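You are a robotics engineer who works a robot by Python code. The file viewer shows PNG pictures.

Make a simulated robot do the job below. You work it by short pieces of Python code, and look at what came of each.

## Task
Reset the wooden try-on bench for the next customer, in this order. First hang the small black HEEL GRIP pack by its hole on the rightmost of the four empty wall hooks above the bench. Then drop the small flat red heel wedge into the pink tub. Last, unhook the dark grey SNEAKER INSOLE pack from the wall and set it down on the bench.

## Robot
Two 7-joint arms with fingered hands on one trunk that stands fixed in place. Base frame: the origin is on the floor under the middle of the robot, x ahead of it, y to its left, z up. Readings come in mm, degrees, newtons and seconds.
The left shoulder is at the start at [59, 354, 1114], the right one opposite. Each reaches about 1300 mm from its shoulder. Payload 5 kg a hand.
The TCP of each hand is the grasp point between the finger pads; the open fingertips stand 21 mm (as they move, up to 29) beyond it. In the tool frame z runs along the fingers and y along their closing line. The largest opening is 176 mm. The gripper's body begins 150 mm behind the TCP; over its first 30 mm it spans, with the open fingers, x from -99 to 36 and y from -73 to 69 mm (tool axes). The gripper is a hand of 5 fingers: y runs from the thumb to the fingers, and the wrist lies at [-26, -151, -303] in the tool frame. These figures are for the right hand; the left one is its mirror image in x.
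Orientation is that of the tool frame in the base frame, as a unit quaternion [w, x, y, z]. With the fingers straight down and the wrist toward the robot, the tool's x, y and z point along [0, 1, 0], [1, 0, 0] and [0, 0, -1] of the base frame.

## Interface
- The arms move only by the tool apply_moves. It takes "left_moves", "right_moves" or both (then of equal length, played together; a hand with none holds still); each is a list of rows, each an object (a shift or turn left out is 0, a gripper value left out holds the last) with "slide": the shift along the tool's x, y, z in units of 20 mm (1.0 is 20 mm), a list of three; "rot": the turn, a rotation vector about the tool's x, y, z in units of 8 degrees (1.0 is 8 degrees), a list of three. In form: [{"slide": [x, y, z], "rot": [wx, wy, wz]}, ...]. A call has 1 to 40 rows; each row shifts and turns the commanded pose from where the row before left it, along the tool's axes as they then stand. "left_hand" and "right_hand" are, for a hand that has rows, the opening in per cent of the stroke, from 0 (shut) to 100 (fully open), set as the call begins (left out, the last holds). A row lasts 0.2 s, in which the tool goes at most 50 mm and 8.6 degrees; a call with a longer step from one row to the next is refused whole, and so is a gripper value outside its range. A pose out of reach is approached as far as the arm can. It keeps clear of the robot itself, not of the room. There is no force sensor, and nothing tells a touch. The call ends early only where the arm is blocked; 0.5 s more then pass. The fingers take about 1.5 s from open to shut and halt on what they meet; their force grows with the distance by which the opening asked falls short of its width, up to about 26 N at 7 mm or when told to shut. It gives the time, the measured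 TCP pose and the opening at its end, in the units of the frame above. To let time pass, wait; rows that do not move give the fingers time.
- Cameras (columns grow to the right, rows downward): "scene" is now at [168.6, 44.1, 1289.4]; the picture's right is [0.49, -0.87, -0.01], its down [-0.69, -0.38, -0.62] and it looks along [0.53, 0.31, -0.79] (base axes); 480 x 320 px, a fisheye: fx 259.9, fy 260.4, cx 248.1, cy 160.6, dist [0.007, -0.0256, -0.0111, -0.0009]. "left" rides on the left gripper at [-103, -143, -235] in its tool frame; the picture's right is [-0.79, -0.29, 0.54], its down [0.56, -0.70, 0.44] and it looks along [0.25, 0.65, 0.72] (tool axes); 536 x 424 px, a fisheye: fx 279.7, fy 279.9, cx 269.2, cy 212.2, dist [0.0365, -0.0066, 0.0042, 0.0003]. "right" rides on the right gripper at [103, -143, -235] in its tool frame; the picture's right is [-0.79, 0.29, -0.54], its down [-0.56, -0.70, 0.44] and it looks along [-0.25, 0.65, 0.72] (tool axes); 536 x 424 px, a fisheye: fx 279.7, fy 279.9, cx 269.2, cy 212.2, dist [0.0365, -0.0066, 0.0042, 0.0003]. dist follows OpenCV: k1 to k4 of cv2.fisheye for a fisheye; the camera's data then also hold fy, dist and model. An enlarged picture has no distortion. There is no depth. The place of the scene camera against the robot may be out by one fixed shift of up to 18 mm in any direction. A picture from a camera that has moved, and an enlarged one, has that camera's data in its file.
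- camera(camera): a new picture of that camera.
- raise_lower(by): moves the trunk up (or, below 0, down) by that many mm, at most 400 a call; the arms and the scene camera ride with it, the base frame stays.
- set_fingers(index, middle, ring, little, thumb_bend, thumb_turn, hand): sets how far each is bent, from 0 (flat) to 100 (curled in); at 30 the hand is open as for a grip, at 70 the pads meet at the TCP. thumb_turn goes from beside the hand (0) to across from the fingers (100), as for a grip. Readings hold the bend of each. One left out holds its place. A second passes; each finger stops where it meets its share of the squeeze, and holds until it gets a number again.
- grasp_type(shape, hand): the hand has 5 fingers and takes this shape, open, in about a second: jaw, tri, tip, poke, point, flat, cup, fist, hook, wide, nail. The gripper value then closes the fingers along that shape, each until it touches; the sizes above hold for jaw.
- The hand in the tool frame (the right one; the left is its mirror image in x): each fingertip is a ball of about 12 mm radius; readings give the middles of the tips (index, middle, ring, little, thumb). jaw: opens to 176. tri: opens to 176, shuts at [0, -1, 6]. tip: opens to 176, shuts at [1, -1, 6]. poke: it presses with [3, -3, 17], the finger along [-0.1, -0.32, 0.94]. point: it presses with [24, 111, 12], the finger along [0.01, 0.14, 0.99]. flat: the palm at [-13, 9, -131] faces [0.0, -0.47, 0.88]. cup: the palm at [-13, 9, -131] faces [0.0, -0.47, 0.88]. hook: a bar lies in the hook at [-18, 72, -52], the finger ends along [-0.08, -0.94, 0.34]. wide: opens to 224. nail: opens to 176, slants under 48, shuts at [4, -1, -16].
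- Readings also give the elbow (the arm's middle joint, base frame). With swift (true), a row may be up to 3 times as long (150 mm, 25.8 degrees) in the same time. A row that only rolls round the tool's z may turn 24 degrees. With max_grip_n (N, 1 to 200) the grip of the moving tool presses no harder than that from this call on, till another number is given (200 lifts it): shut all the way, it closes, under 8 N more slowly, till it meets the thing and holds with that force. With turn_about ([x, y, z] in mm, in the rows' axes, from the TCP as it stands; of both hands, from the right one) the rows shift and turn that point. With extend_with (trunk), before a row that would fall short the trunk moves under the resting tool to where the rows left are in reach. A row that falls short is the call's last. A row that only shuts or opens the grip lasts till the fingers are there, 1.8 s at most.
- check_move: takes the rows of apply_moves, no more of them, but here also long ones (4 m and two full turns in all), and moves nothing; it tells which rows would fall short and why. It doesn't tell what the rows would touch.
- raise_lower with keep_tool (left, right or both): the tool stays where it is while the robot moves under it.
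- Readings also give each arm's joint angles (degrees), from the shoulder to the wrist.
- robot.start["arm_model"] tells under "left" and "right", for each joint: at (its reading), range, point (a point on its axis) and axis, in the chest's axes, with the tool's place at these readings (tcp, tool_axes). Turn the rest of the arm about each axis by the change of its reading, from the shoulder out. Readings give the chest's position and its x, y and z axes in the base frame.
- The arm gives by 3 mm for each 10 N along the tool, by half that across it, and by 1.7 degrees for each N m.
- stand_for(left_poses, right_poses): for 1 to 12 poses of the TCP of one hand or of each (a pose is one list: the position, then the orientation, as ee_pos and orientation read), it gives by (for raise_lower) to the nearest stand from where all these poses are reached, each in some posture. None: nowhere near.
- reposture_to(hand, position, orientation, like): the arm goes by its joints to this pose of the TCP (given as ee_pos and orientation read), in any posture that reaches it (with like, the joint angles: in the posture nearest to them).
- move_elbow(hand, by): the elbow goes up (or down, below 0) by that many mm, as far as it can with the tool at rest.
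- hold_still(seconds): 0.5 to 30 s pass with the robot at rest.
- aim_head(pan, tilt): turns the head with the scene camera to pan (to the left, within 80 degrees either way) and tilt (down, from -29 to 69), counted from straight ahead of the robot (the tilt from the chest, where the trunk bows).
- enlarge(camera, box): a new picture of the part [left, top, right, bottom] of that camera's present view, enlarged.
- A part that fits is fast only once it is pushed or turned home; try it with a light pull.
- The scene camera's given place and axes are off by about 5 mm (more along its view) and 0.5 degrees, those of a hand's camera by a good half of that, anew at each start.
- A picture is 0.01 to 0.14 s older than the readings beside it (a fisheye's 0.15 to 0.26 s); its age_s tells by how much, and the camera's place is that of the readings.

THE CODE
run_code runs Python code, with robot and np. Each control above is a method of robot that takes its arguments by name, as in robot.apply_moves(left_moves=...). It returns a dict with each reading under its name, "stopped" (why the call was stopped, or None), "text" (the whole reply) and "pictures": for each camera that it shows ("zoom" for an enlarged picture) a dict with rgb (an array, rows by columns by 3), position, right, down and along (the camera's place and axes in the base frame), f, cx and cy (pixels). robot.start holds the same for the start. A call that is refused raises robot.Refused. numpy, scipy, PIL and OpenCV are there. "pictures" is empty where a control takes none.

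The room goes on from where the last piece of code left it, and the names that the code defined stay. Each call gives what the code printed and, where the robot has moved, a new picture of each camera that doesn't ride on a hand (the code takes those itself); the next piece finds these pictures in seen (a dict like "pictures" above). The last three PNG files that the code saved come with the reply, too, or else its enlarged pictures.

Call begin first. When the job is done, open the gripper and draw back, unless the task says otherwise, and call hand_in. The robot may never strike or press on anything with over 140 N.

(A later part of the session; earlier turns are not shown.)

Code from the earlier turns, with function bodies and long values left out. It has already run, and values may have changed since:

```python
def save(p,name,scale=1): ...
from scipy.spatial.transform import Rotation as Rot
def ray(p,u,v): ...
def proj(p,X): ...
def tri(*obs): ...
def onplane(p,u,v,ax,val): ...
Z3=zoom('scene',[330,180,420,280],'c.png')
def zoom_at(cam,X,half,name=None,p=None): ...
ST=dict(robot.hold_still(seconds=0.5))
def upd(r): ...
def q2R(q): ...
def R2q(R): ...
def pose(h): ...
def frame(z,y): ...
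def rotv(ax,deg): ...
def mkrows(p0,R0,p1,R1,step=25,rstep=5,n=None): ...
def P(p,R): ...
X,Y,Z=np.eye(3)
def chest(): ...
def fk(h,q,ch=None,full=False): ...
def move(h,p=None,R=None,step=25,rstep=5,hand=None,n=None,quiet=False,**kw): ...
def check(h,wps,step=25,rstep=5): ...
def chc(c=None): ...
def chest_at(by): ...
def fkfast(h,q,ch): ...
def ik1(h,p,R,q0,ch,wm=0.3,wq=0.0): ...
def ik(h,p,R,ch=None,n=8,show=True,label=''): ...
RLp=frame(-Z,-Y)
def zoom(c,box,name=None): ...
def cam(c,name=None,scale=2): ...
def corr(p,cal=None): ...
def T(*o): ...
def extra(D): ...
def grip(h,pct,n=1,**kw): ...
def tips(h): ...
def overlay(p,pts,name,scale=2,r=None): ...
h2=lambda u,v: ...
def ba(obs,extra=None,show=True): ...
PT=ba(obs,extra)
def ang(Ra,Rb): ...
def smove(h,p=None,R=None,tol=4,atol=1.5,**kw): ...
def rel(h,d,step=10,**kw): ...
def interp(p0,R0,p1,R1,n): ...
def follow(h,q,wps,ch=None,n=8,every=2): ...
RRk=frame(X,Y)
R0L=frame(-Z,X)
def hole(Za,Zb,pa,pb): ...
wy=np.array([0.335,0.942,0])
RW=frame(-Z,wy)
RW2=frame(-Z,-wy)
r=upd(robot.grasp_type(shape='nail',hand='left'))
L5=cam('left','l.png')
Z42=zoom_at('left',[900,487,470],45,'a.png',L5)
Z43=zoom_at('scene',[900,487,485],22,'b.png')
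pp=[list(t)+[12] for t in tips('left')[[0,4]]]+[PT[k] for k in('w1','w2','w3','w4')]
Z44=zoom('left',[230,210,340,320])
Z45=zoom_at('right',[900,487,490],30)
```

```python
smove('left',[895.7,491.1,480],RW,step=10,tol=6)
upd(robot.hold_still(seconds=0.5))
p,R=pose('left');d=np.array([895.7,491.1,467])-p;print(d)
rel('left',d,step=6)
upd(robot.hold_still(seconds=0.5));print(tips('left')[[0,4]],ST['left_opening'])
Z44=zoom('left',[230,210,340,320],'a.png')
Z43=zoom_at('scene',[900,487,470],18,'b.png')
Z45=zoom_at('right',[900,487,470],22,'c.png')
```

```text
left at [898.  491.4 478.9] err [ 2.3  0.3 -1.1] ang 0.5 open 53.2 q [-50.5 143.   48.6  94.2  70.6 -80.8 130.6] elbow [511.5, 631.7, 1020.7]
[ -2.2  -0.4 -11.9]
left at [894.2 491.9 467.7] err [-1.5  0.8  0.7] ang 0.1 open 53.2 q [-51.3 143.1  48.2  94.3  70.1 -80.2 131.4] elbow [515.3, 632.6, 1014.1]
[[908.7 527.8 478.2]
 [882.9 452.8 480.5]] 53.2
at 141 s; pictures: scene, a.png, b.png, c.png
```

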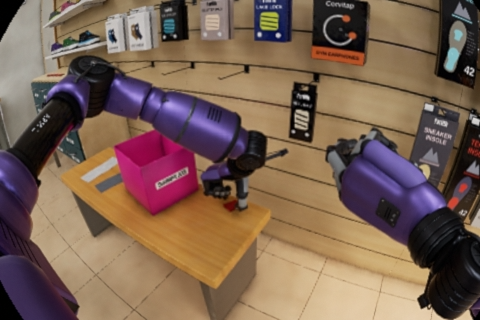

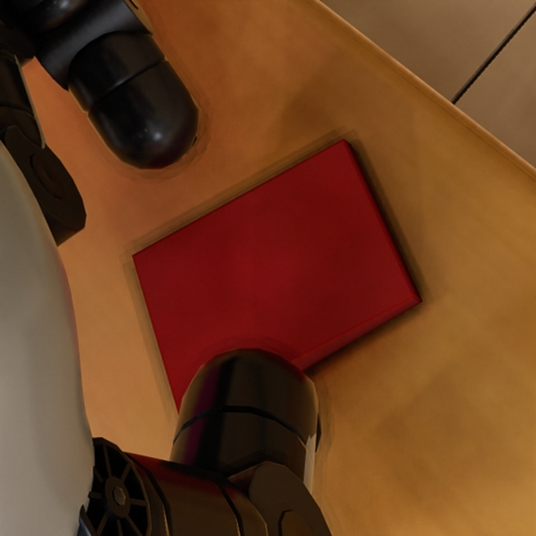

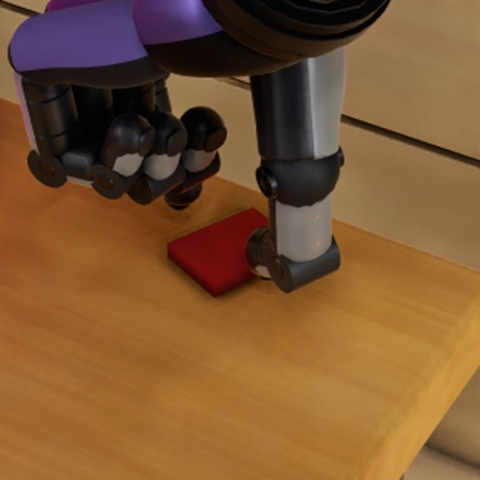

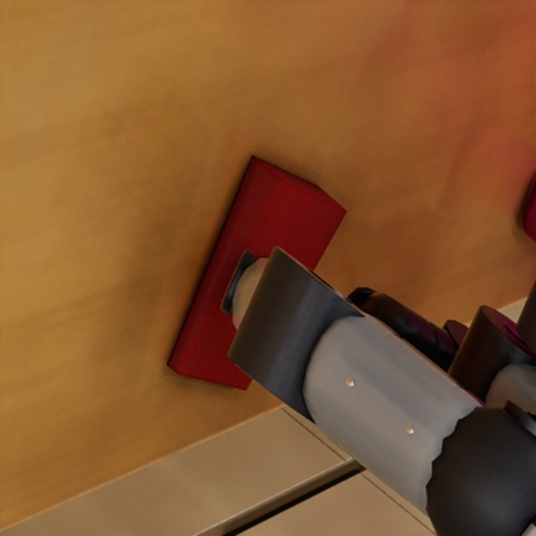

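```python
rel('left',[0.8,-0.3,-7],step=4)
rel('left',[0,0,-5],step=3)
print(tips('left')[[0,4]],ST['left_opening'])
grip('left',27,max_grip_n=5)
upd(robot.hold_still(seconds=0.7));print(pose('left')[0],tips('left')[[0,4]],ST['left_opening'])
Z44=zoom('left',[230,210,340,320],'a.png')
Z43=zoom_at('scene',[900,487,470],18,'b.png')
Z45=zoom_at('right',[900,487,470],22,'c.png')
```

```text
left at [897.1 490.7 461.3] err [ 2.  -0.9  0.2] ang 0.0 open 53.2 q [-51.8 143.4  48.2  93.8  70.  -79.8 131.5] elbow [517.0, 629.4, 1010.8]
left at [896.9 490.  455.9] err [-0.2 -0.7 -0.4] ang 0.0 open 53.2 q [-52.3 143.7  48.1  93.5  69.8 -79.6 131.7] elbow [520.3, 625.2, 1002.7]
[[911.3 525.9 466. ]
 [885.5 450.9 468.3]] 53.2
left open 47.8 [[-1.6, 36.4, -14.6], [14.7, -6.3, -82.5], [43.7, -12.2, -98.1], [63.6, -14.0, -109.1], [-1.9, -37.7, -14.6]] [69.0, 93.0, 95.0, 96.0, 35.0, 100.0]
[897.1 490.  456.3] [[910.8 523.6 471.1]
 [886.2 453.5 473.9]] 48.3
at 144 s; pictures: scene, a.png, b.png, c.png
```

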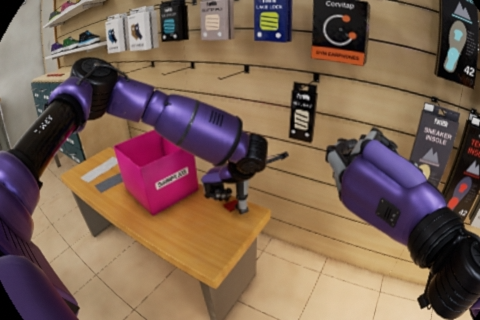

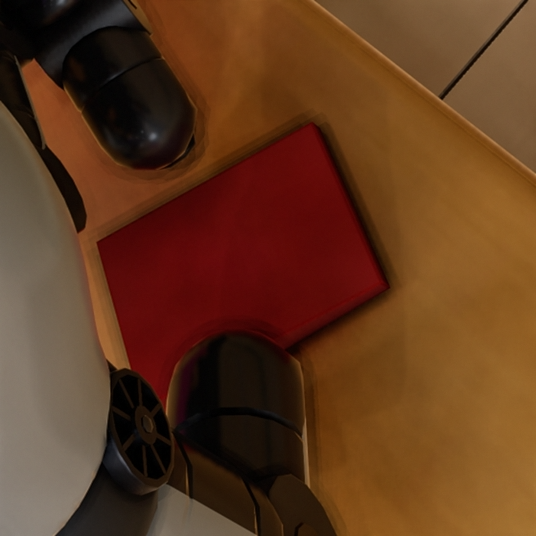

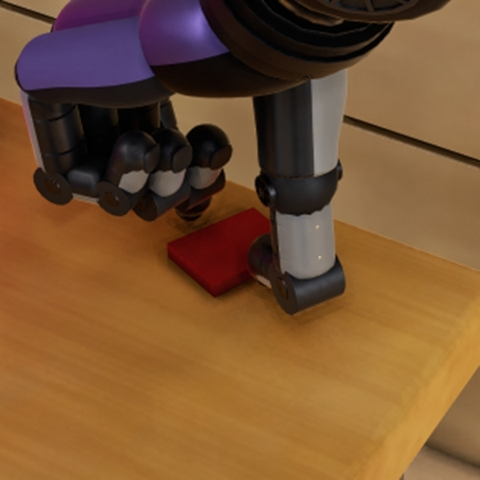

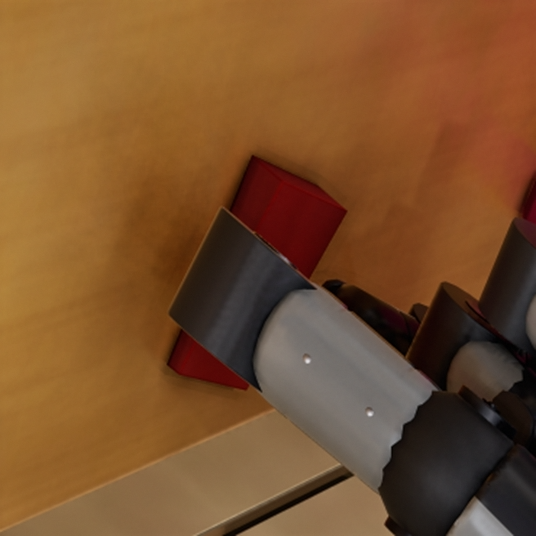

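```python
z0=pose('left')[0][2];Rs=pose('left')[1]
for i in range(1,5):
    rel('left',[0,0,-3],step=3,quiet=True);p,R=pose('left')
    print(i,p,'lag %.1f'%(p[2]-(z0-3*i)),np.degrees(Rot.from_matrix(Rs.T@R).as_rotvec()),tips('left')[[0,4]].tolist(),ST['left_opening'])
    if p[2]-(z0-3*i)>2 or ang(R,Rs)>0.7: break
Z44=zoom('left',[230,210,340,320],'a.png')
Z43=zoom_at('scene',[900,487,470],18,'b.png')
Z45=zoom_at('right',[900,487,470],22,'c.png')
```

```text
1 [897.2 490.3 454. ] lag 0.7 [0. 0. 0.] [[910.9308901864578, 523.9488640047385, 468.8289111494423], [886.2557748260089, 453.84504480347704, 471.56445777587453]] 48.3
2 [896.  491.1 450.6] lag 0.3 [-0.  -0.2 -0. ] [[909.6727767528045, 524.7588583709194, 465.45989330494535], [884.9861332447543, 454.6571907104066, 468.14612179884824]] 48.3
3 [895.6 492.1 449.2] lag 1.9 [-0.  -0.2 -0. ] [[909.2727767528045, 525.7588583709194, 464.0598933049453], [884.5861332447544, 455.6571907104066, 466.7461217988482]] 47.9
4 [897.  493.2 448. ] lag 3.7 [-0.3 -0.2 -0.1] [[911.0191053676142, 525.9312352688611, 463.19706953547933], [886.0464390552455, 456.6666303361127, 465.3948959074582]] 47.9
at 146 s; pictures: scene, a.png, b.png, c.png
```

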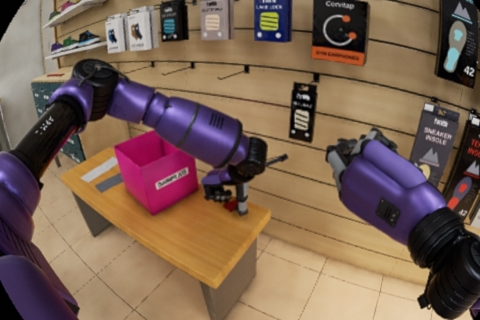

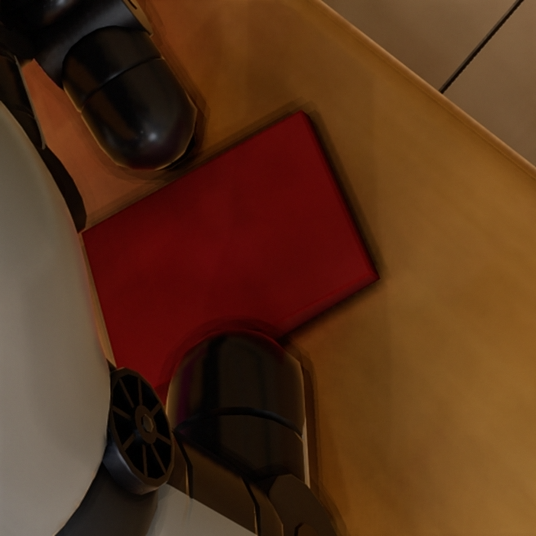

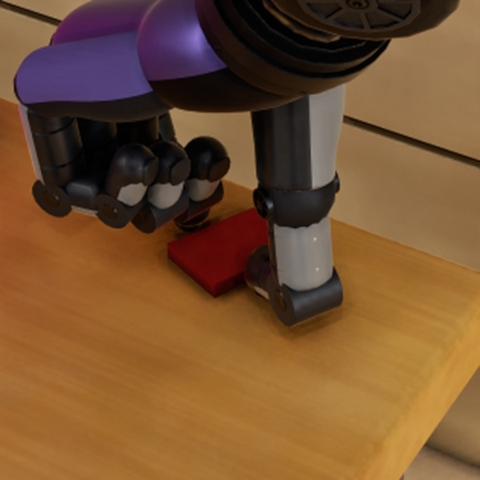

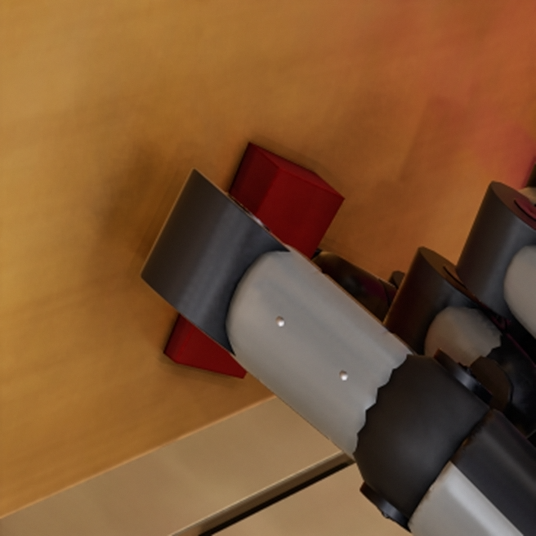

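```python
rel('left',[0,0,1.5],step=3)
grip('left',0,max_grip_n=5)
for i in range(3):
    upd(robot.hold_still(seconds=0.7));print(pose('left')[0],ST['left_opening'],ST['left_fingertips'][0],ST['left_fingertips'][4])
Z44=zoom('left',[230,210,340,320],'a.png')
Z43=zoom_at('scene',[900,487,470],18,'b.png')
```

```text
left at [896.6 492.6 447.7] err [-0.4 -0.6 -1.8] ang 0.2 open 47.6 q [-52.8 143.9  47.7  93.3  69.1 -79.2 132.4] elbow [522.8, 625.7, 1004.6]
left open 37.0 [[-3.1, 30.9, -15.2], [15.5, -7.4, -92.0], [42.9, -11.9, -105.2], [64.0, -13.9, -115.8], [-2.2, -32.2, -16.8]] [71.0, 97.0, 98.0, 99.0, 35.0, 100.0]
[897.6 492.3 447.9] 37.1 [-3.1, 30.9, -15.2] [-2.2, -32.2, -16.8]
[897.6 492.3 447.9] 37.1 [-3.1, 30.9, -15.2] [-2.2, -32.2, -16.8]
[897.6 492.3 447.9] 37.1 [-3.1, 30.9, -15.2] [-2.2, -32.2, -16.8]
at 150 s; pictures: scene, a.png, b.png
```

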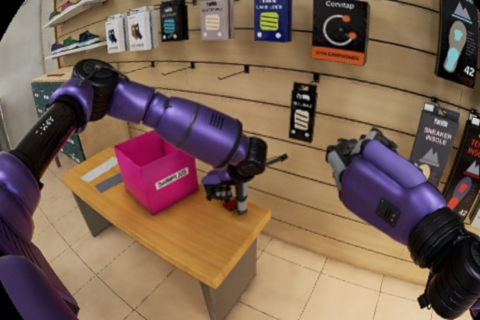

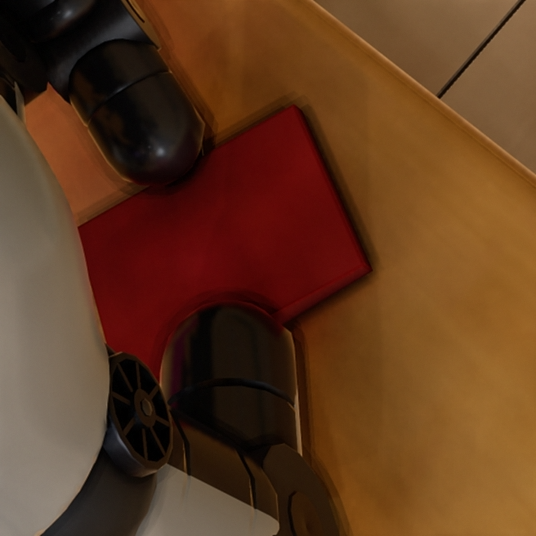

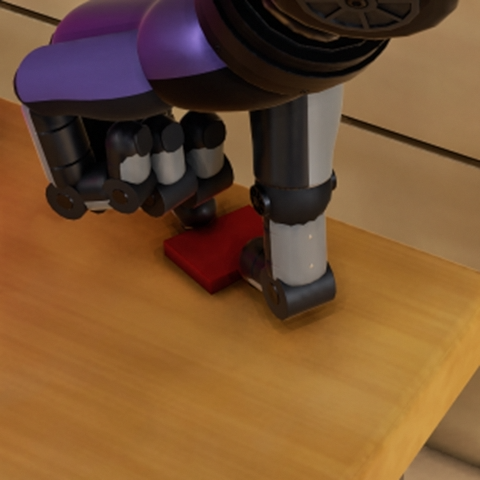

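```python
rel('left',[0,0,32],step=8)
upd(robot.hold_still(seconds=1));print(ST['left_opening'])
Z44=zoom('left',[230,210,340,320],'a.png')
Z43=zoom_at('scene',[900,487,480],18,'b.png')
Z45=zoom_at('right',[900,487,480],22,'c.png')
```

```text
left at [898.  491.7 478.1] err [ 0.4 -0.6 -1.8] ang 0.6 open 37.0 q [-49.9 142.9  48.7  94.2  71.2 -80.8 130.2] elbow [514.5, 633.9, 1020.0]
37.0
at 152 s; pictures: scene, a.png, b.png, c.png
```

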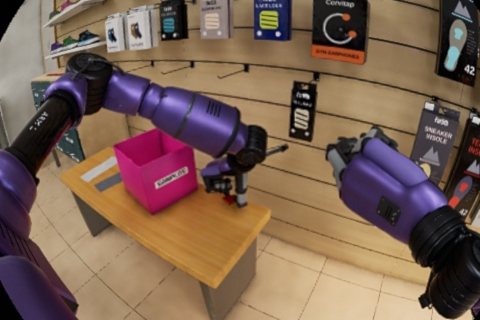

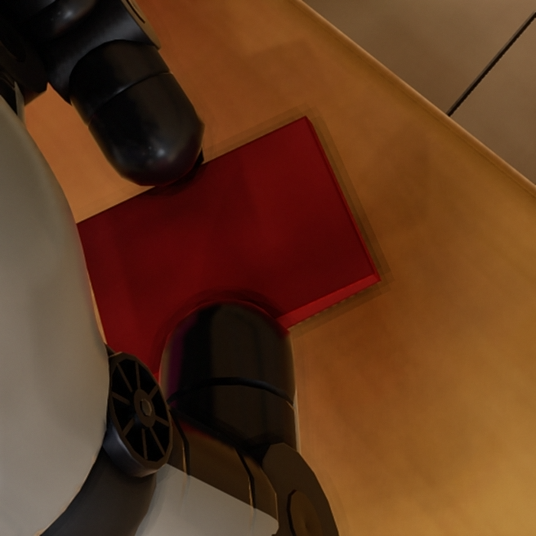

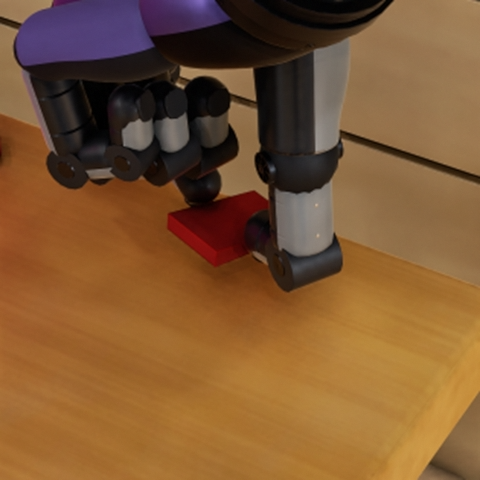

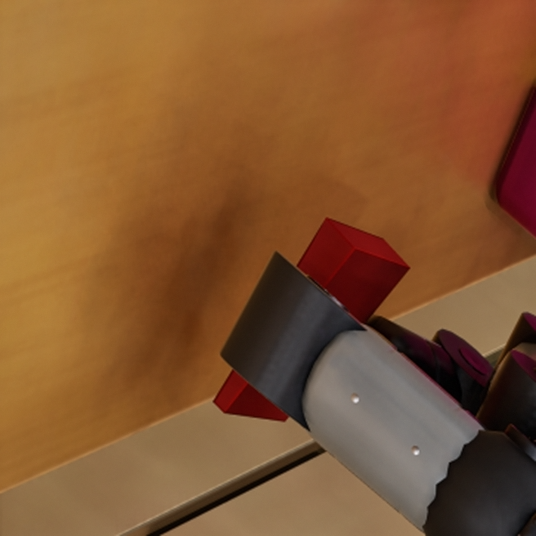

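```python
RW3=rotv(Z,-20)@RW
c=check('left',[([830,500,530],RW),([810,520,725],RW),([830,810,725],RW3),([830,810,620],RW3)],step=30)
assert 'every row' in c['text']
move('left',[830,500,530],RW,step=12);print(ST['left_opening'])
move('left',[810,520,725],RW,step=15);print(ST['left_opening'])
assert ST['left_opening']>30
move('left',[830,810,725],RW3,step=15,rstep=2)
upd(robot.aim_head(pan=45,tilt=25))
L6=cam('left','l.png')
Z46=zoom_at('scene',[830,810,680],70,'b.png')
```

```text
24 every row is in reach
left fingertips at the last pose, as now bent (base frame): [[850.0, 832.0, 636.0], [813.0, 815.0, 720.0], [789.0, 832.0, 733.0], [771.0, 842.0, 742.0], [811.0, 784.0, 638.0]]
left at [828.2 499.  530.1] err [-1.8 -1.   0.1] ang 0.4 open 37.0 q [-42.4 136.7  47.2 107.3  71.2 -85.3 133.7] elbow [467.3, 674.7, 1052.4]
37.0
left at [809.9 522.  725.2] err [-0.1  2.   0.2] ang 0.4 open 37.0 q [-27.5 132.   52.  108.1  81.1 -96.2 121.4] elbow [398.1, 707.9, 1124.3]
37.0
left at [828.7 809.8 727.4] err [-1.3 -0.2  2.4] ang 0.5 open 35.8 q [-20.8 107.2  46.6  96.   67.9 -77.6  72.2] elbow [248.7, 823.4, 1022.8]
at 163 s; pictures: scene, l.png, b.png
```

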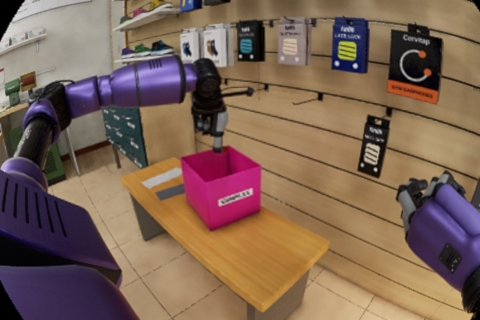

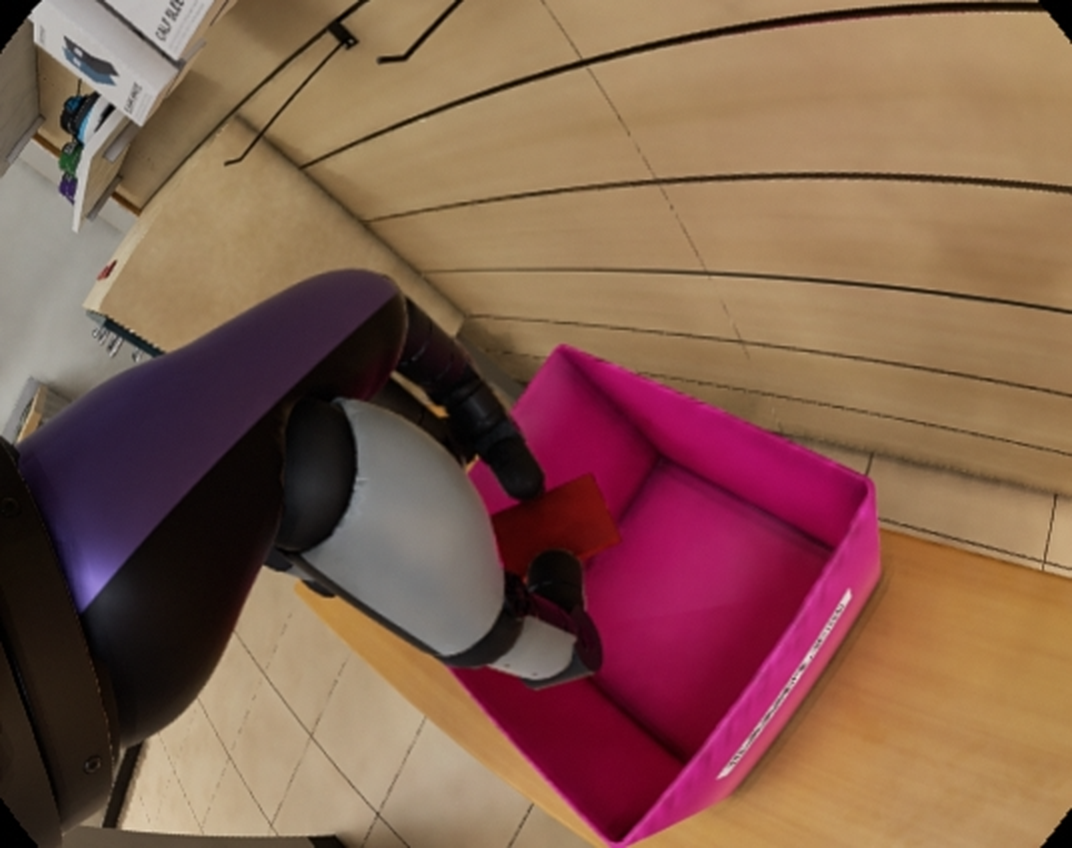

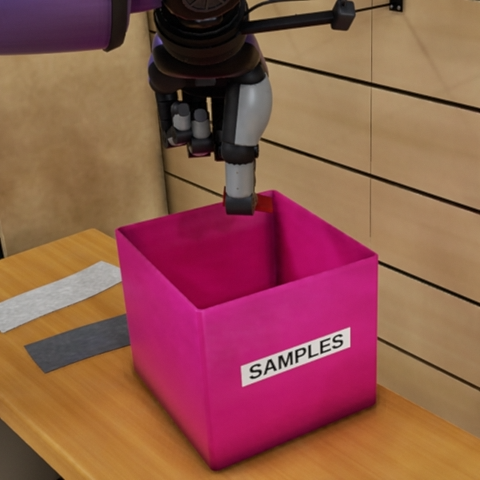

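```python
cs=[T((L6,561/2,345/2),(Z46,273,190)),T((L6,871/2,478/2),(Z46,378,256)),T((L6,618/2,846/2),(Z46,203,311))]
print(cs,onplane(corr(Z46),116,229,2,671))
ctr=(cs[0][0]+cs[2][0])/2;print(ctr)
assert np.linalg.norm(ctr[:2]-[830,810])<25
smove('left',[ctr[0]+5,ctr[1]-3,605],RW3,step=12,tol=6)
grip('left',38,max_grip_n=12)
upd(robot.hold_still(seconds=1))
Z47=zoom('left',[230,180,430,380],'a.png')
smove('left',[ctr[0]+5,ctr[1]-3,760],RW3,step=20,tol=6)
L7=cam('left','l.png')
```

```text
[(array([975.8, 924.3, 663.1]), [0.5, 0.5]), (array([925.2, 674.8, 662.6]), [0.5, 0.5]), (array([693.3, 719.3, 667.1]), [1.8, 1.8])] [737.6 957.8 671. ]
[834.6 821.8 665.1]
left at [842.8 818.9 605.1] err [3.2 0.1 0.1] ang 0.4 open 35.8 q [-32.2 107.8  44.7  95.3  61.8 -67.8  79.9] elbow [266.3, 823.6, 999.5]
left open 66.0 [[-0.6, 45.8, 2.0], [16.0, -6.3, -82.8], [42.7, -11.7, -98.4], [62.4, -14.4, -108.8], [0.2, -47.4, -0.3]] [56.0, 93.0, 95.0, 97.0, 55.0, 100.0]
left at [838.4 817.9 758.2] err [-1.2 -0.9 -1.8] ang 0.3 open 67.9 q [-20.6 109.   47.9  92.9  69.4 -78.6  70.2] elbow [256.3, 817.9, 1034.7]
at 170 s; pictures: scene, a.png, l.png
```

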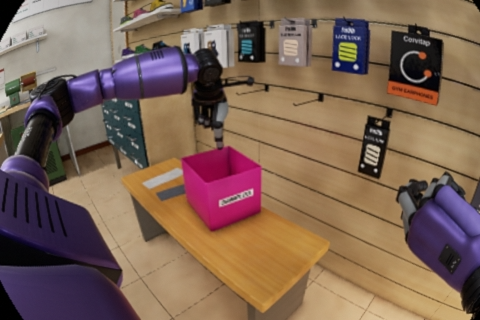

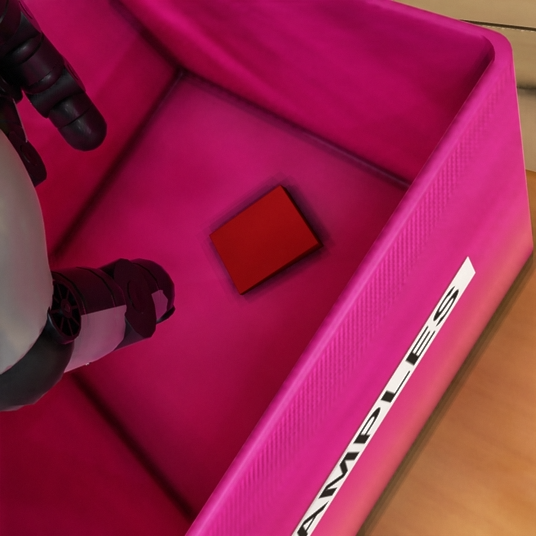

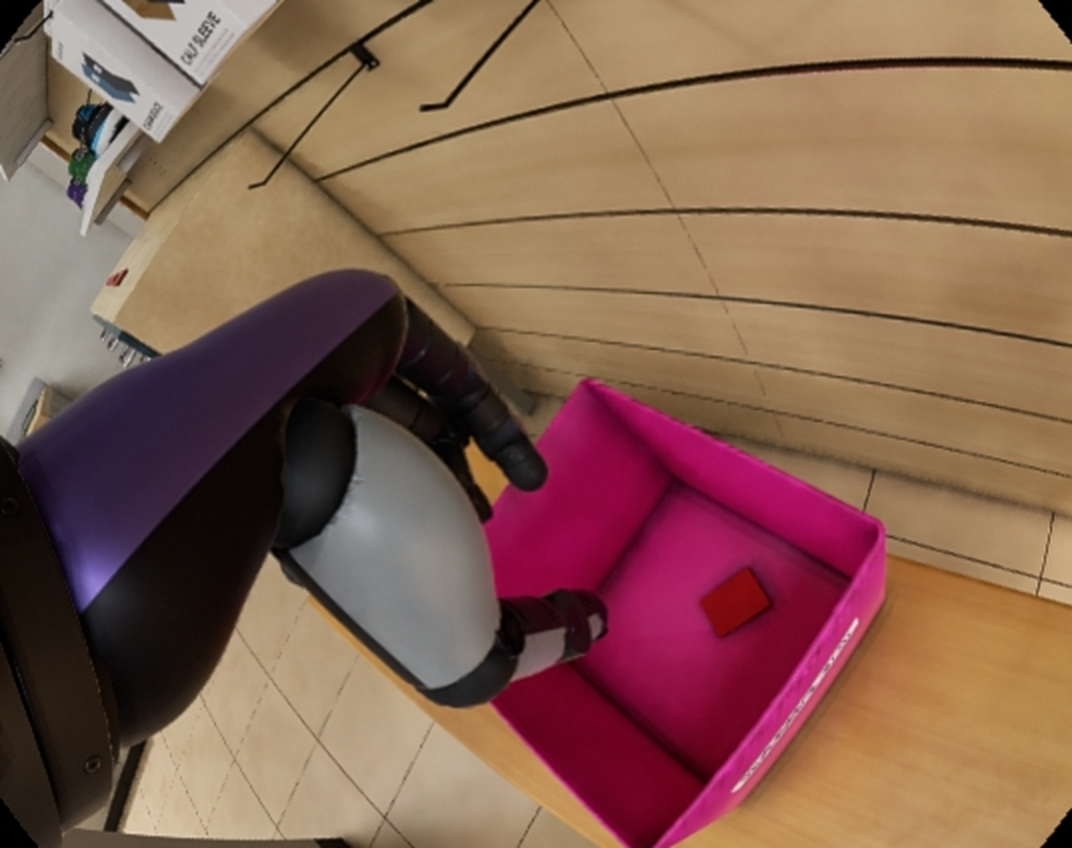

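```python
smove('left',[720,700,860],R0L,step=25,tol=8,atol=2)
smove('right',[760,-60,700],RRk,step=25,tol=8,atol=2)
upd(robot.aim_head(pan=-10,tilt=5))
R4=cam('right','r.png')
Z48=zoom_at('scene',[1040,-160,760],75,'a.png')
Z49=zoom_at('scene',[1040,-160,900],28,'b.png')
```

```text
left at [723.1 701.4 863.3] err [3.1 1.4 3.3] ang 0.2 open 67.9 q [ -4.9  94.7  55.1 106.1  89.4 -80.7  20.2] elbow [160.4, 848.5, 966.3]
right at [760.3 -57.6 702.7] err [0.3 2.4 2.7] ang 0.2 open 113.1 q [ 85.7  43.4 -93.  138.6 -28.5 -58.4  -0.5] elbow [460.9, -669.9, 745.8]
at 177 s; pictures: scene, r.png, a.png, b.png
```

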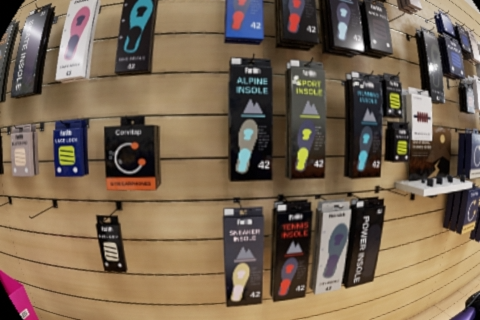

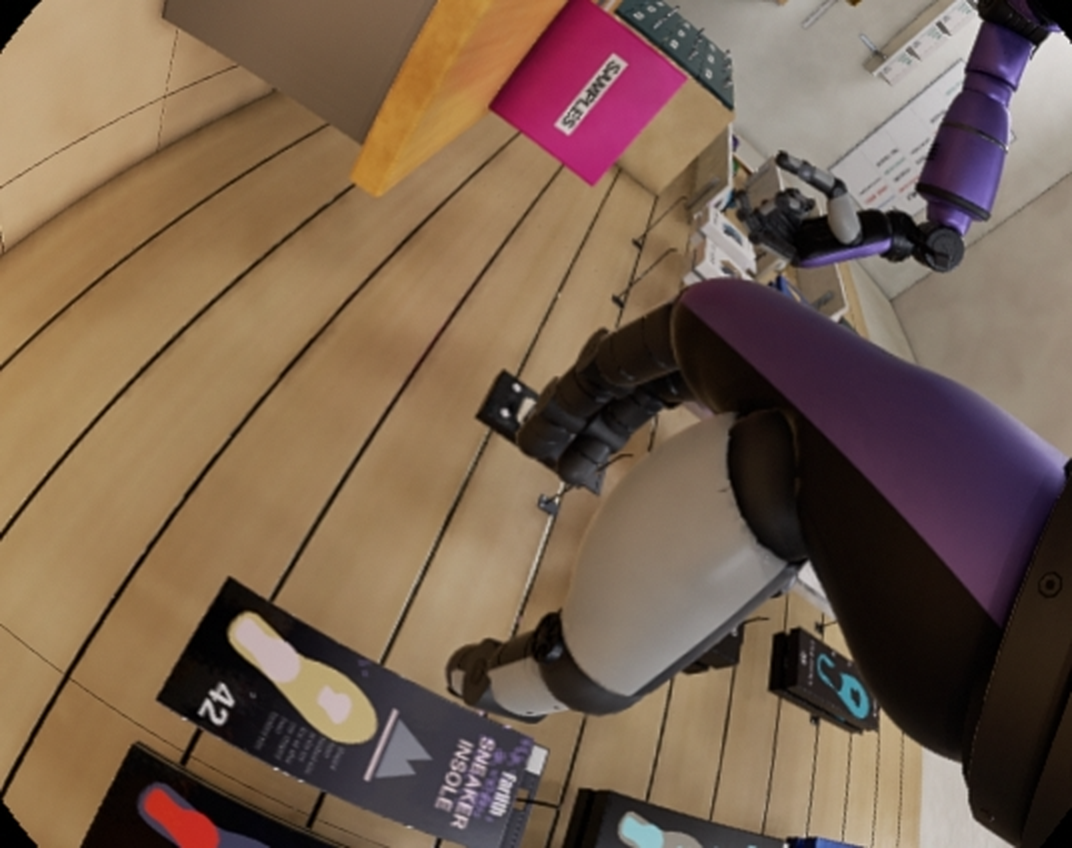

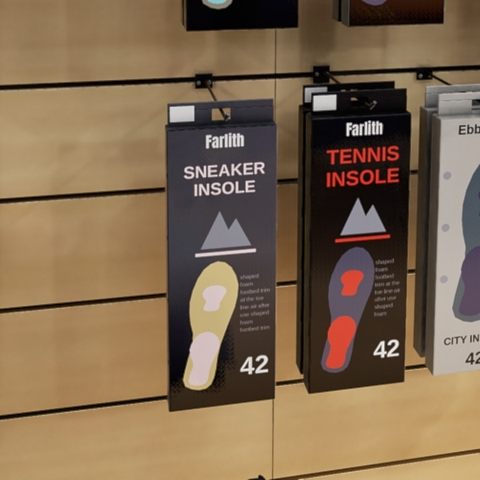

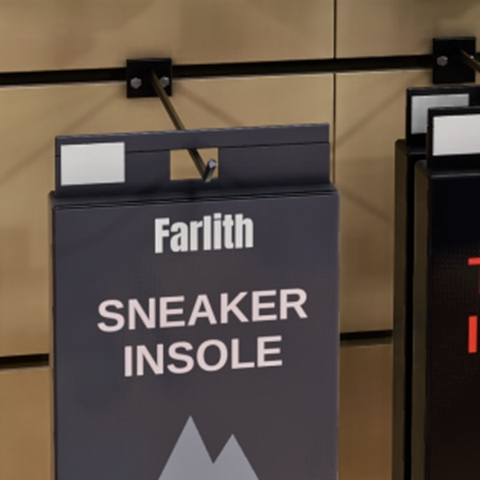

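```python
Z50=zoom('right',[50,280,160,390],'a.png')
Z51=zoom('right',[235,354,305,424],'b.png')
L8=cam('left','l.png')
```

```text
at 177 s; pictures: a.png, b.png, l.png
```

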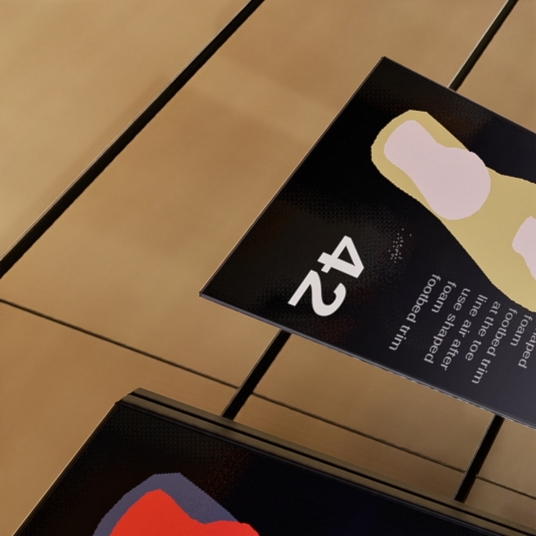

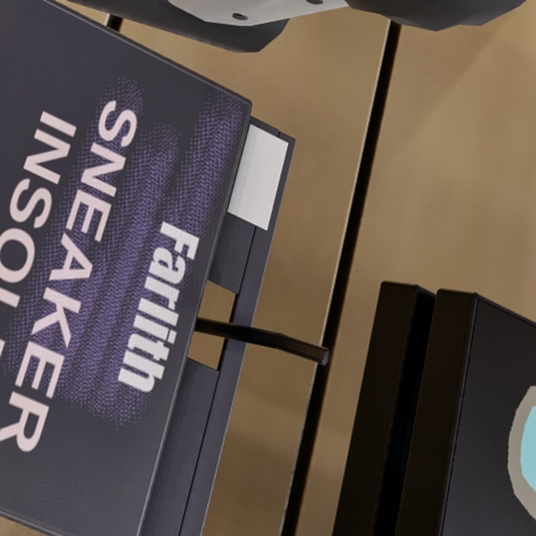

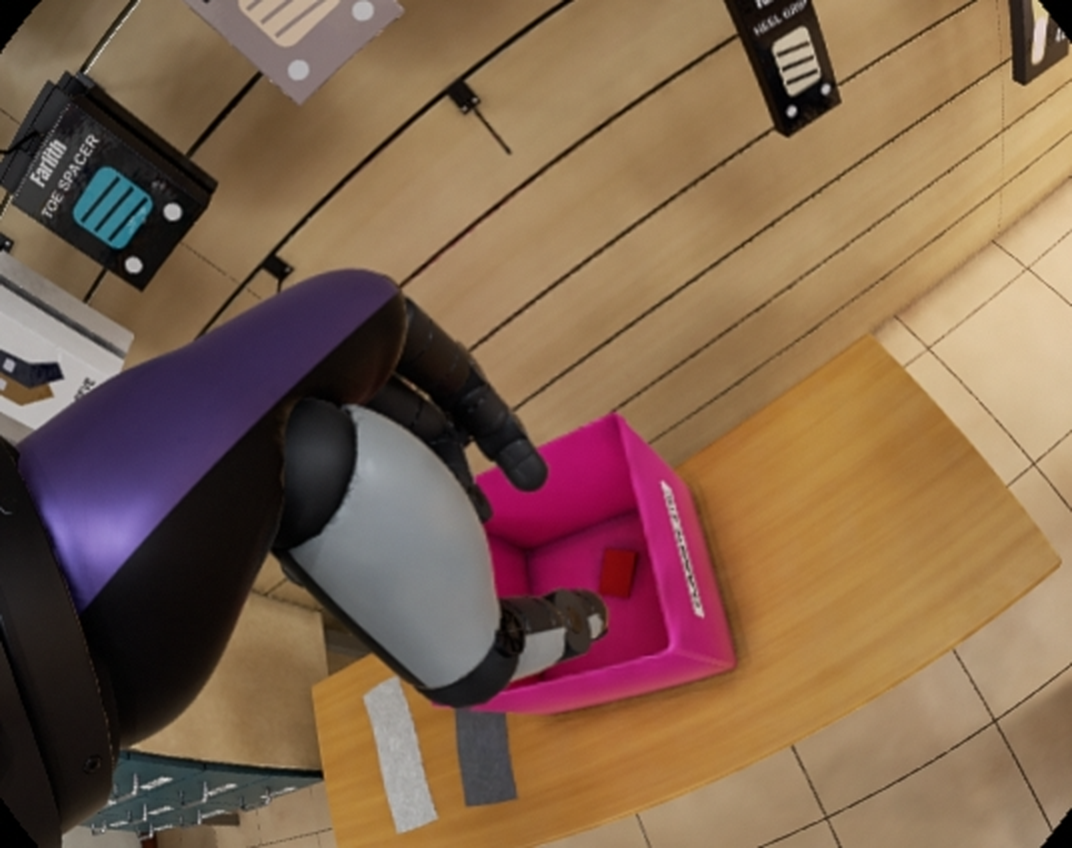

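```python
for k,o in {'bl':[(Z50,383,56),(Z48,169,412),(Z3,76,346)],'br':[(Z50,199,294),(Z48,273,398),(Z3,208,378)],'tennis bl':[(Z50,117,402),(Z48,308,394),(Z3,251,389)],
 'body tl':[(Z51,251,101),(Z49,53,207)],'tab tl':[(Z51,295,140),(Z49,55,137)],'hole tl':[(Z51,237,293),(Z49,170,150)],'hole tr':[(Z51,220,371),(Z49,218,148)],'tip':[(Z51,326,356),(Z49,212,164)],'bend':[(Z51,250,335),(Z49,206,179)],'alpine bl':[(Z51,476,293),(Z48,186,31)]}.items(): print(k,T(*o))
print('body tr',onplane(corr(Z49),339,194,0,1037))
for uv in((871,336),(1060,562),(735,668),(683,475)): print('bench',onplane(corr(L8),uv[0]/2,uv[1]/2,2,450))
ch=chc()
ik('left',[1043,-140,760],frame(X,-Y),ch,label='L y-',n=12)
ik('right',[1043,-140,760],frame(X,Y),ch,label='R y+')
ik('right',[1043,-140,760],frame(X,-Y),ch,label='R y-')
c=chest_at(-270)
for yaw in(0,-20,-40):
  for t in(0,15,25):
    Rp=rotv(Z,yaw)@frame(rotv(Y,-t)@-Z,Y)
    ik('right',[740,450,468],Rp,c,label='R place yaw %d tilt %d'%(yaw,t),n=5)
```

```text
bl (array([1044.8,  -83.6,  567.4]), [0.9, 1.6, 0.8])
br (array([1045.4, -212. ,  567.5]), [0.8, 3.3, 2.5])
tennis bl (array([1044.5, -254.3,  567.8]), [1.6, 1.9, 0.6])
body tl (array([1044.3,  -83.6,  908.8]), [1.3, 1.3])
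tab tl (array([1054.3,  -86. ,  937.2]), [1.8, 1.8])
hole tl (array([1054.1, -136.9,  928.7]), [1.5, 1.5])
hole tr (array([1053.1, -158.7,  928.8]), [1.8, 1.8])
tip (array([1005.8, -147.8,  936.5]), [1.7, 1.7])
bend (array([1029.8, -148.9,  922.3]), [1.4, 1.4])
alpine bl (array([1043.2, -106.6, 1022.8]), [2.0, 2.0])
body tr [1037.  -208.8  909.6]
bench [950.8 353.9 450. ]
bench [585.4 355.3 450. ]
bench [689.3 721.6 450. ]
bench [941.1 667.3 450. ]
L y- left 
   q [ 82  12 -67  92  -8 -36 -27] margin 35 elbow [556 422 681] wrist [740  11 786]
   q [ 70   5 -51  92   0 -35 -52] margin 28 elbow [509 366 603] wrist [740  11 786]
R y+ right 
   q [ 83  42 -68 106  -2 -23 -20] margin 38 elbow [ 471 -663  739] wrist [ 740 -291  786]
   q [ 73  38 -54 106  14 -24 -43] margin 38 elbow [ 455 -637  676] wrist [ 740 -291  786]
   q [ 54  16 -21 106  40 -39 -97] margin 38 elbow [ 406 -474  525] wrist [ 740 -291  786]
R y- right 
   q [ 60  -4 -41  88 117  86 -28] margin 19 elbow [ 449 -295  545] wrist [740  11 734]
   q [ 59  -6 -38  88 -66 -83 150] margin 17 elbow [ 437 -278  538] wrist [740  11 734]
   q [ 129   -2 -136   88 -141  104   45] margin 11 elbow [ 604 -312 1036] wrist [740  11 734]
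R place yaw 0 tilt 0 right 
   q [111 -23 -89  49  96 -54 -23] margin 0 elbow [ 587 -127  787] wrist [766 299 771]
   q [113 -23 -92  49 -80  52 157] margin 0 elbow [ 588 -126  799] wrist [766 299 771]
R place yaw 0 tilt 15 right 
   q [110 -19 -89  64  71 -51  -8] margin 4 elbow [ 598 -154  775] wrist [687 299 767]
R place yaw 0 tilt 25 right 
   q [108 -18 -89  71  54 -54  -1] margin 5 elbow [ 598 -162  755] wrist [636 299 753]
R place yaw -20 tilt 0 right 
   q [111 -20 -89  60  74 -53  12] margin 3 elbow [ 596 -148  781] wrist [713 299 771]
R place yaw -20 tilt 15 right 
   q [109 -22 -90  66  54 -60  20] margin 1 elbow [ 588 -133  772] wrist [639 326 767]
   q [ 117  -22  -98   66 -118   53 -155] margin 1 elbow [ 592 -130  824] wrist [639 326 767]
R place yaw -20 tilt 25 right none
R place yaw -40 tilt 0 right 
   q [110 -21 -89  64  58 -61  42] margin 2 elbow [ 592 -139  777] wrist [663 318 771]
   q [ 114  -21  -94   64 -118   57 -136] margin 2 elbow [ 594 -138  803] wrist [663 318 771]
R place yaw -40 tilt 15 right none
R place yaw -40 tilt 25 right none
at 177 s; pictures: none, as the robot has not moved
```

```python
RRv=rotv(Z,10)@rotv(Y,-30)@R0L;PRv=np.array([820,-500,930.])
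wps=[([790,-300,780],RRk),(PRv,RRv)]
follow('right',ST['right_joint angles'],wps,n=6)
c=check('right',wps,step=30,rstep=6)
RLi=frame(X,-Y)
wl=[([700,420,880],rotv(Z,-45)@rotv(Y,-20)@R0L),([800,100,800],rotv(Y,-55)@RLp),([930,-148,745],RLi)]
follow('left',ST['left_joint angles'],wl,n=6)
c2=check('left',wl,step=35,rstep=7)
```

```text
[ 767 -137  731] q [ 88  56 -91 142 -27 -49   3] e 0 mg 2 elb [ 403 -746  789] wr [ 465 -289  757]
[ 779 -219  755] q [ 89  68 -88 142 -27 -38   8] e 0 mg 2 elb [ 324 -803  833] wr [ 476 -370  782]
[ 790 -300  780] q [ 90  79 -84 140 -30 -26  16] e 0 mg 4 elb [ 242 -837  871] wr [ 487 -451  806]
[ 800 -367  830] q [ 98  83 -78 142   1 -35  27] e 0 mg 2 elb [ 217 -844  900] wr [ 483 -466  898]
[ 810 -433  880] q [107  84 -71 137  37 -44  34] e 0 mg 7 elb [ 206 -847  922] wr [ 504 -504 1008]
[ 820 -500  930] q [114  83 -65 123  67 -56  39] e 0 mg 21 elb [ 218 -844  936] wr [ 547 -575 1117]
26 every row is in reach
right fingertips at the last pose, as now bent (base frame): [[881.0, -475.0, 958.0], [886.0, -505.0, 958.0], [770.0, -554.0, 1007.0], [765.0, -575.0, 1015.0], [761.0, -512.0, 889.0]]
[712 608 871] q [ -7  92  57 113  96 -72  13] e 0 mg 31 elb [162 852 952] wr [ 545  690 1154]
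[706 514 876] q [ -8  92  57 118 104 -62   4] e 0 mg 26 elb [162 852 951] wr [ 536  652 1135]
[700 420 880] q [-11  95  56 122 114 -51  -9] e 0 mg 22 elb [176 849 967] wr [ 545  612 1113]
[733 313 853] q [-15 107  54 129  98 -36  -8] e 0 mg 15 elb [ 242  824 1042] wr [ 552  484 1084]
[767 207 827] q [-24 121  58 132  67 -30   6] e 0 mg 12 elb [ 339  766 1100] wr [ 558  363 1044]
[800 100 800] q [-36 135  65 131  42 -36  11] e 0 mg 12 elb [ 448  684 1104] wr [567 251 995]
[843  17 782] q [-50 145  72 127  19 -47  18] e 0 mg 2 elb [ 531  614 1040] wr [576 168 926]
[887 -65 763] q [-66 147  80 122   1 -48  11] e 64 mg 0 elb [558 596 926] wr [602 141 856]
[ 930 -148  745] q [-66 147  74 117 -19 -41  20] e 179 mg 0 elb [558 597 923] wr [635 155 811]
28 left hand would fall short: row 24, 25, 26, 27, 28 (row 24: joint 1, 2 at its end (1 is at the shoulder); short by 27.0 mm and 3.0 degrees; the last pose is in reach with the trunk moved by -50.0 mm; with extend_with the robot looks for a place from which the rows are in reach)
left fingertips at the last pose, as now bent (base frame): [[933.0, -194.0, 747.0], [848.0, -142.0, 762.0], [834.0, -136.0, 789.0], [823.0, -133.0, 809.0], [932.0, -101.0, 747.0]]
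at 177 s; pictures: scene
```

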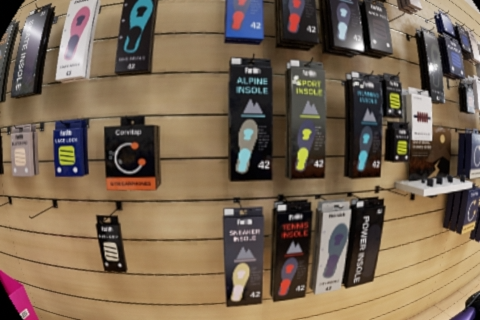

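```python
for p,R in wps: smove('right',p,R,step=25,tol=10,atol=3)
P1,R1=wl[0]
sol=ik('left',P1,R1,n=14)
q,e,mg,pts=ik1('left',np.array(P1,float),R1,np.array([70,60,-45,122,90,-40,0.]),chc(),wm=0.1,wq=0.03);print(q,e,pts[3])
qa=np.array(ST['left_joint angles'])
for t in np.linspace(0,1,7):
    p,R,pts=fkfast('left',qa+(q-qa)*t,chc());print(p,R[:,2],'elb',pts[3],'wr',pts[5])
qL1=q
follow('left',qL1,wl[1:]+[([1048,-148,745],RLi)],n=4)
```

```text
right at [ 788.7 -300.7  778.6] err [-1.3 -0.7 -1.4] ang 0.9 open 112.8 q [ 89.9  80.2 -82.4 141.1 -27.5 -24.4  15. ] elbow [226.4, -841.6, 866.9]
right at [ 816.4 -498.4  929.1] err [-3.6  1.6 -0.9] ang 0.7 open 112.8 q [114.2  82.9 -64.3 124.7  66.7 -56.7  40.3] elbow [204.2, -843.7, 935.0]
 left 
   q [ 68  77 -13 122 104 -66  -3] margin 22 elbow [234 838 857] wrist [ 545  612 1113]
   q [ -8  95  54 122 115 -51  -9] margin 22 elbow [177 849 965] wrist [ 545  612 1113]
   q [ 30 126  -5 122 -14  27 128] margin 21 elbow [ 117  760 1208] wrist [ 545  612 1113]
[ 82.2  82.9 -31.3 121.5 107.9 -59.5  -5.4] 0.0336381820009046 [207.5 846.5 901.6]
[719.8 700.2 869.2] [-0.  0. -1.] elb [173.9 848.6 967.1] wr [ 570.1  727.5 1172.3]
[713.5 675.9 865.1] [ 0. -0. -1.] elb [160.1 851.  954.6] wr [ 554.6  725.7 1160.5]
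[710.9 641.3 860.7] [ 0.1 -0.1 -1. ] elb [154.3 852.5 938.4] wr [ 544.9  718.2 1146.2]
[710.9 596.3 858.9] [ 0.1 -0.1 -1. ] elb [157.2 852.8 921.9] wr [ 540.8  703.2 1132.1]
[710.9 542.4 861.6] [ 0.2 -0.2 -1. ] elb [168.3 851.9 908.3] wr [ 541.1  679.9 1120.9]
[708.1 482.4 869.1] [ 0.2 -0.2 -1. ] elb [186.  849.8 900.8] wr [ 543.5  648.9 1114.3]
[700. 420. 880.] [ 0.2 -0.2 -0.9] elb [207.5 846.5 901.6] wr [ 545.2  611.9 1112.9]
[750 260 840] q [ 90  62 -41 131  77 -63  -9] e 0 mg 13 elb [370 782 841] wr [ 555  423 1065]
[800 100 800] q [ 94  42 -57 131  51 -66 -24] e 0 mg 13 elb [497 668 808] wr [567 251 995]
[865 -24 772] q [ 86  28 -66 124  17 -61 -24] e 0 mg 20 elb [539 558 729] wr [584 127 889]
[ 930 -148  745] q [ 79  14 -72 107 -14 -48 -23] e 0 mg 37 elb [541 442 657] wr [627   3 771]
[ 989 -148  745] q [ 82  13 -71  99 -12 -42 -22] e 0 mg 36 elb [553 434 673] wr [686   3 771]
[1048 -148  745] q [ 84  12 -70  90 -11 -36 -21] e 0 mg 35 elb [565 421 691] wr [745   3 771]
at 184 s; pictures: scene
```

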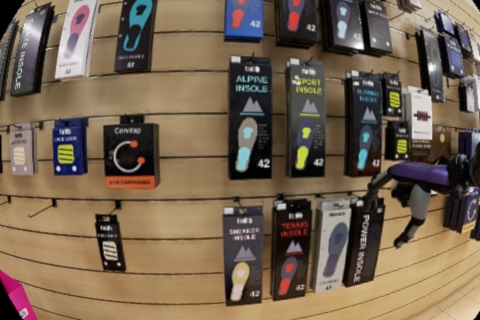

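```python
r=upd(robot.reposture_to(hand='left',position=[float(a) for a in P1],orientation=R2q(R1),like=[float(a) for a in qL1]))
print(pose('left')[0],ST['left_joint angles'],ST['left_elbow'])
upd(robot.grasp_type(shape='tri',hand='left'))
grip('left',82,max_grip_n=15)
check('left',wl[1:]+[([1048,-148,745],RLi)],step=30,rstep=6)
R5=cam('right','r.png')
Z52=zoom_at('right',[1045,-148,922],30,'a.png',R5)
```

```text
[700.3 418.8 880.4] [22.4, 99.4, 27.4, 120.9, 120.7, -49.6, -10.5] [154.3, 843.8, 978.4]
left open 145.6 [[-14.4, 85.2, 7.3], [15.9, 84.2, 6.8], [43.1, -12.6, -97.1], [63.6, -13.9, -107.9], [0.4, -84.6, 6.1]] [37.0, 38.0, 95.0, 96.0, 37.0, 98.0]
26 left hand would fall short: row 17, 18, 19, 20, 21, 22, 23, 25, 26 (row 17: joint 2 at its end (1 is at the shoulder); short by 11.0 mm and 1.0 degrees; another posture of the arm reaches the last pose; with extend_with the robot looks for a place from which the rows are in reach)
left fingertips at the last pose, as now bent (base frame): [[1052.0, -234.0, 733.0], [1052.0, -233.0, 764.0], [948.0, -136.0, 790.0], [937.0, -134.0, 810.0], [1052.0, -64.0, 747.0]]
at 194 s; pictures: scene, r.png, a.png
```

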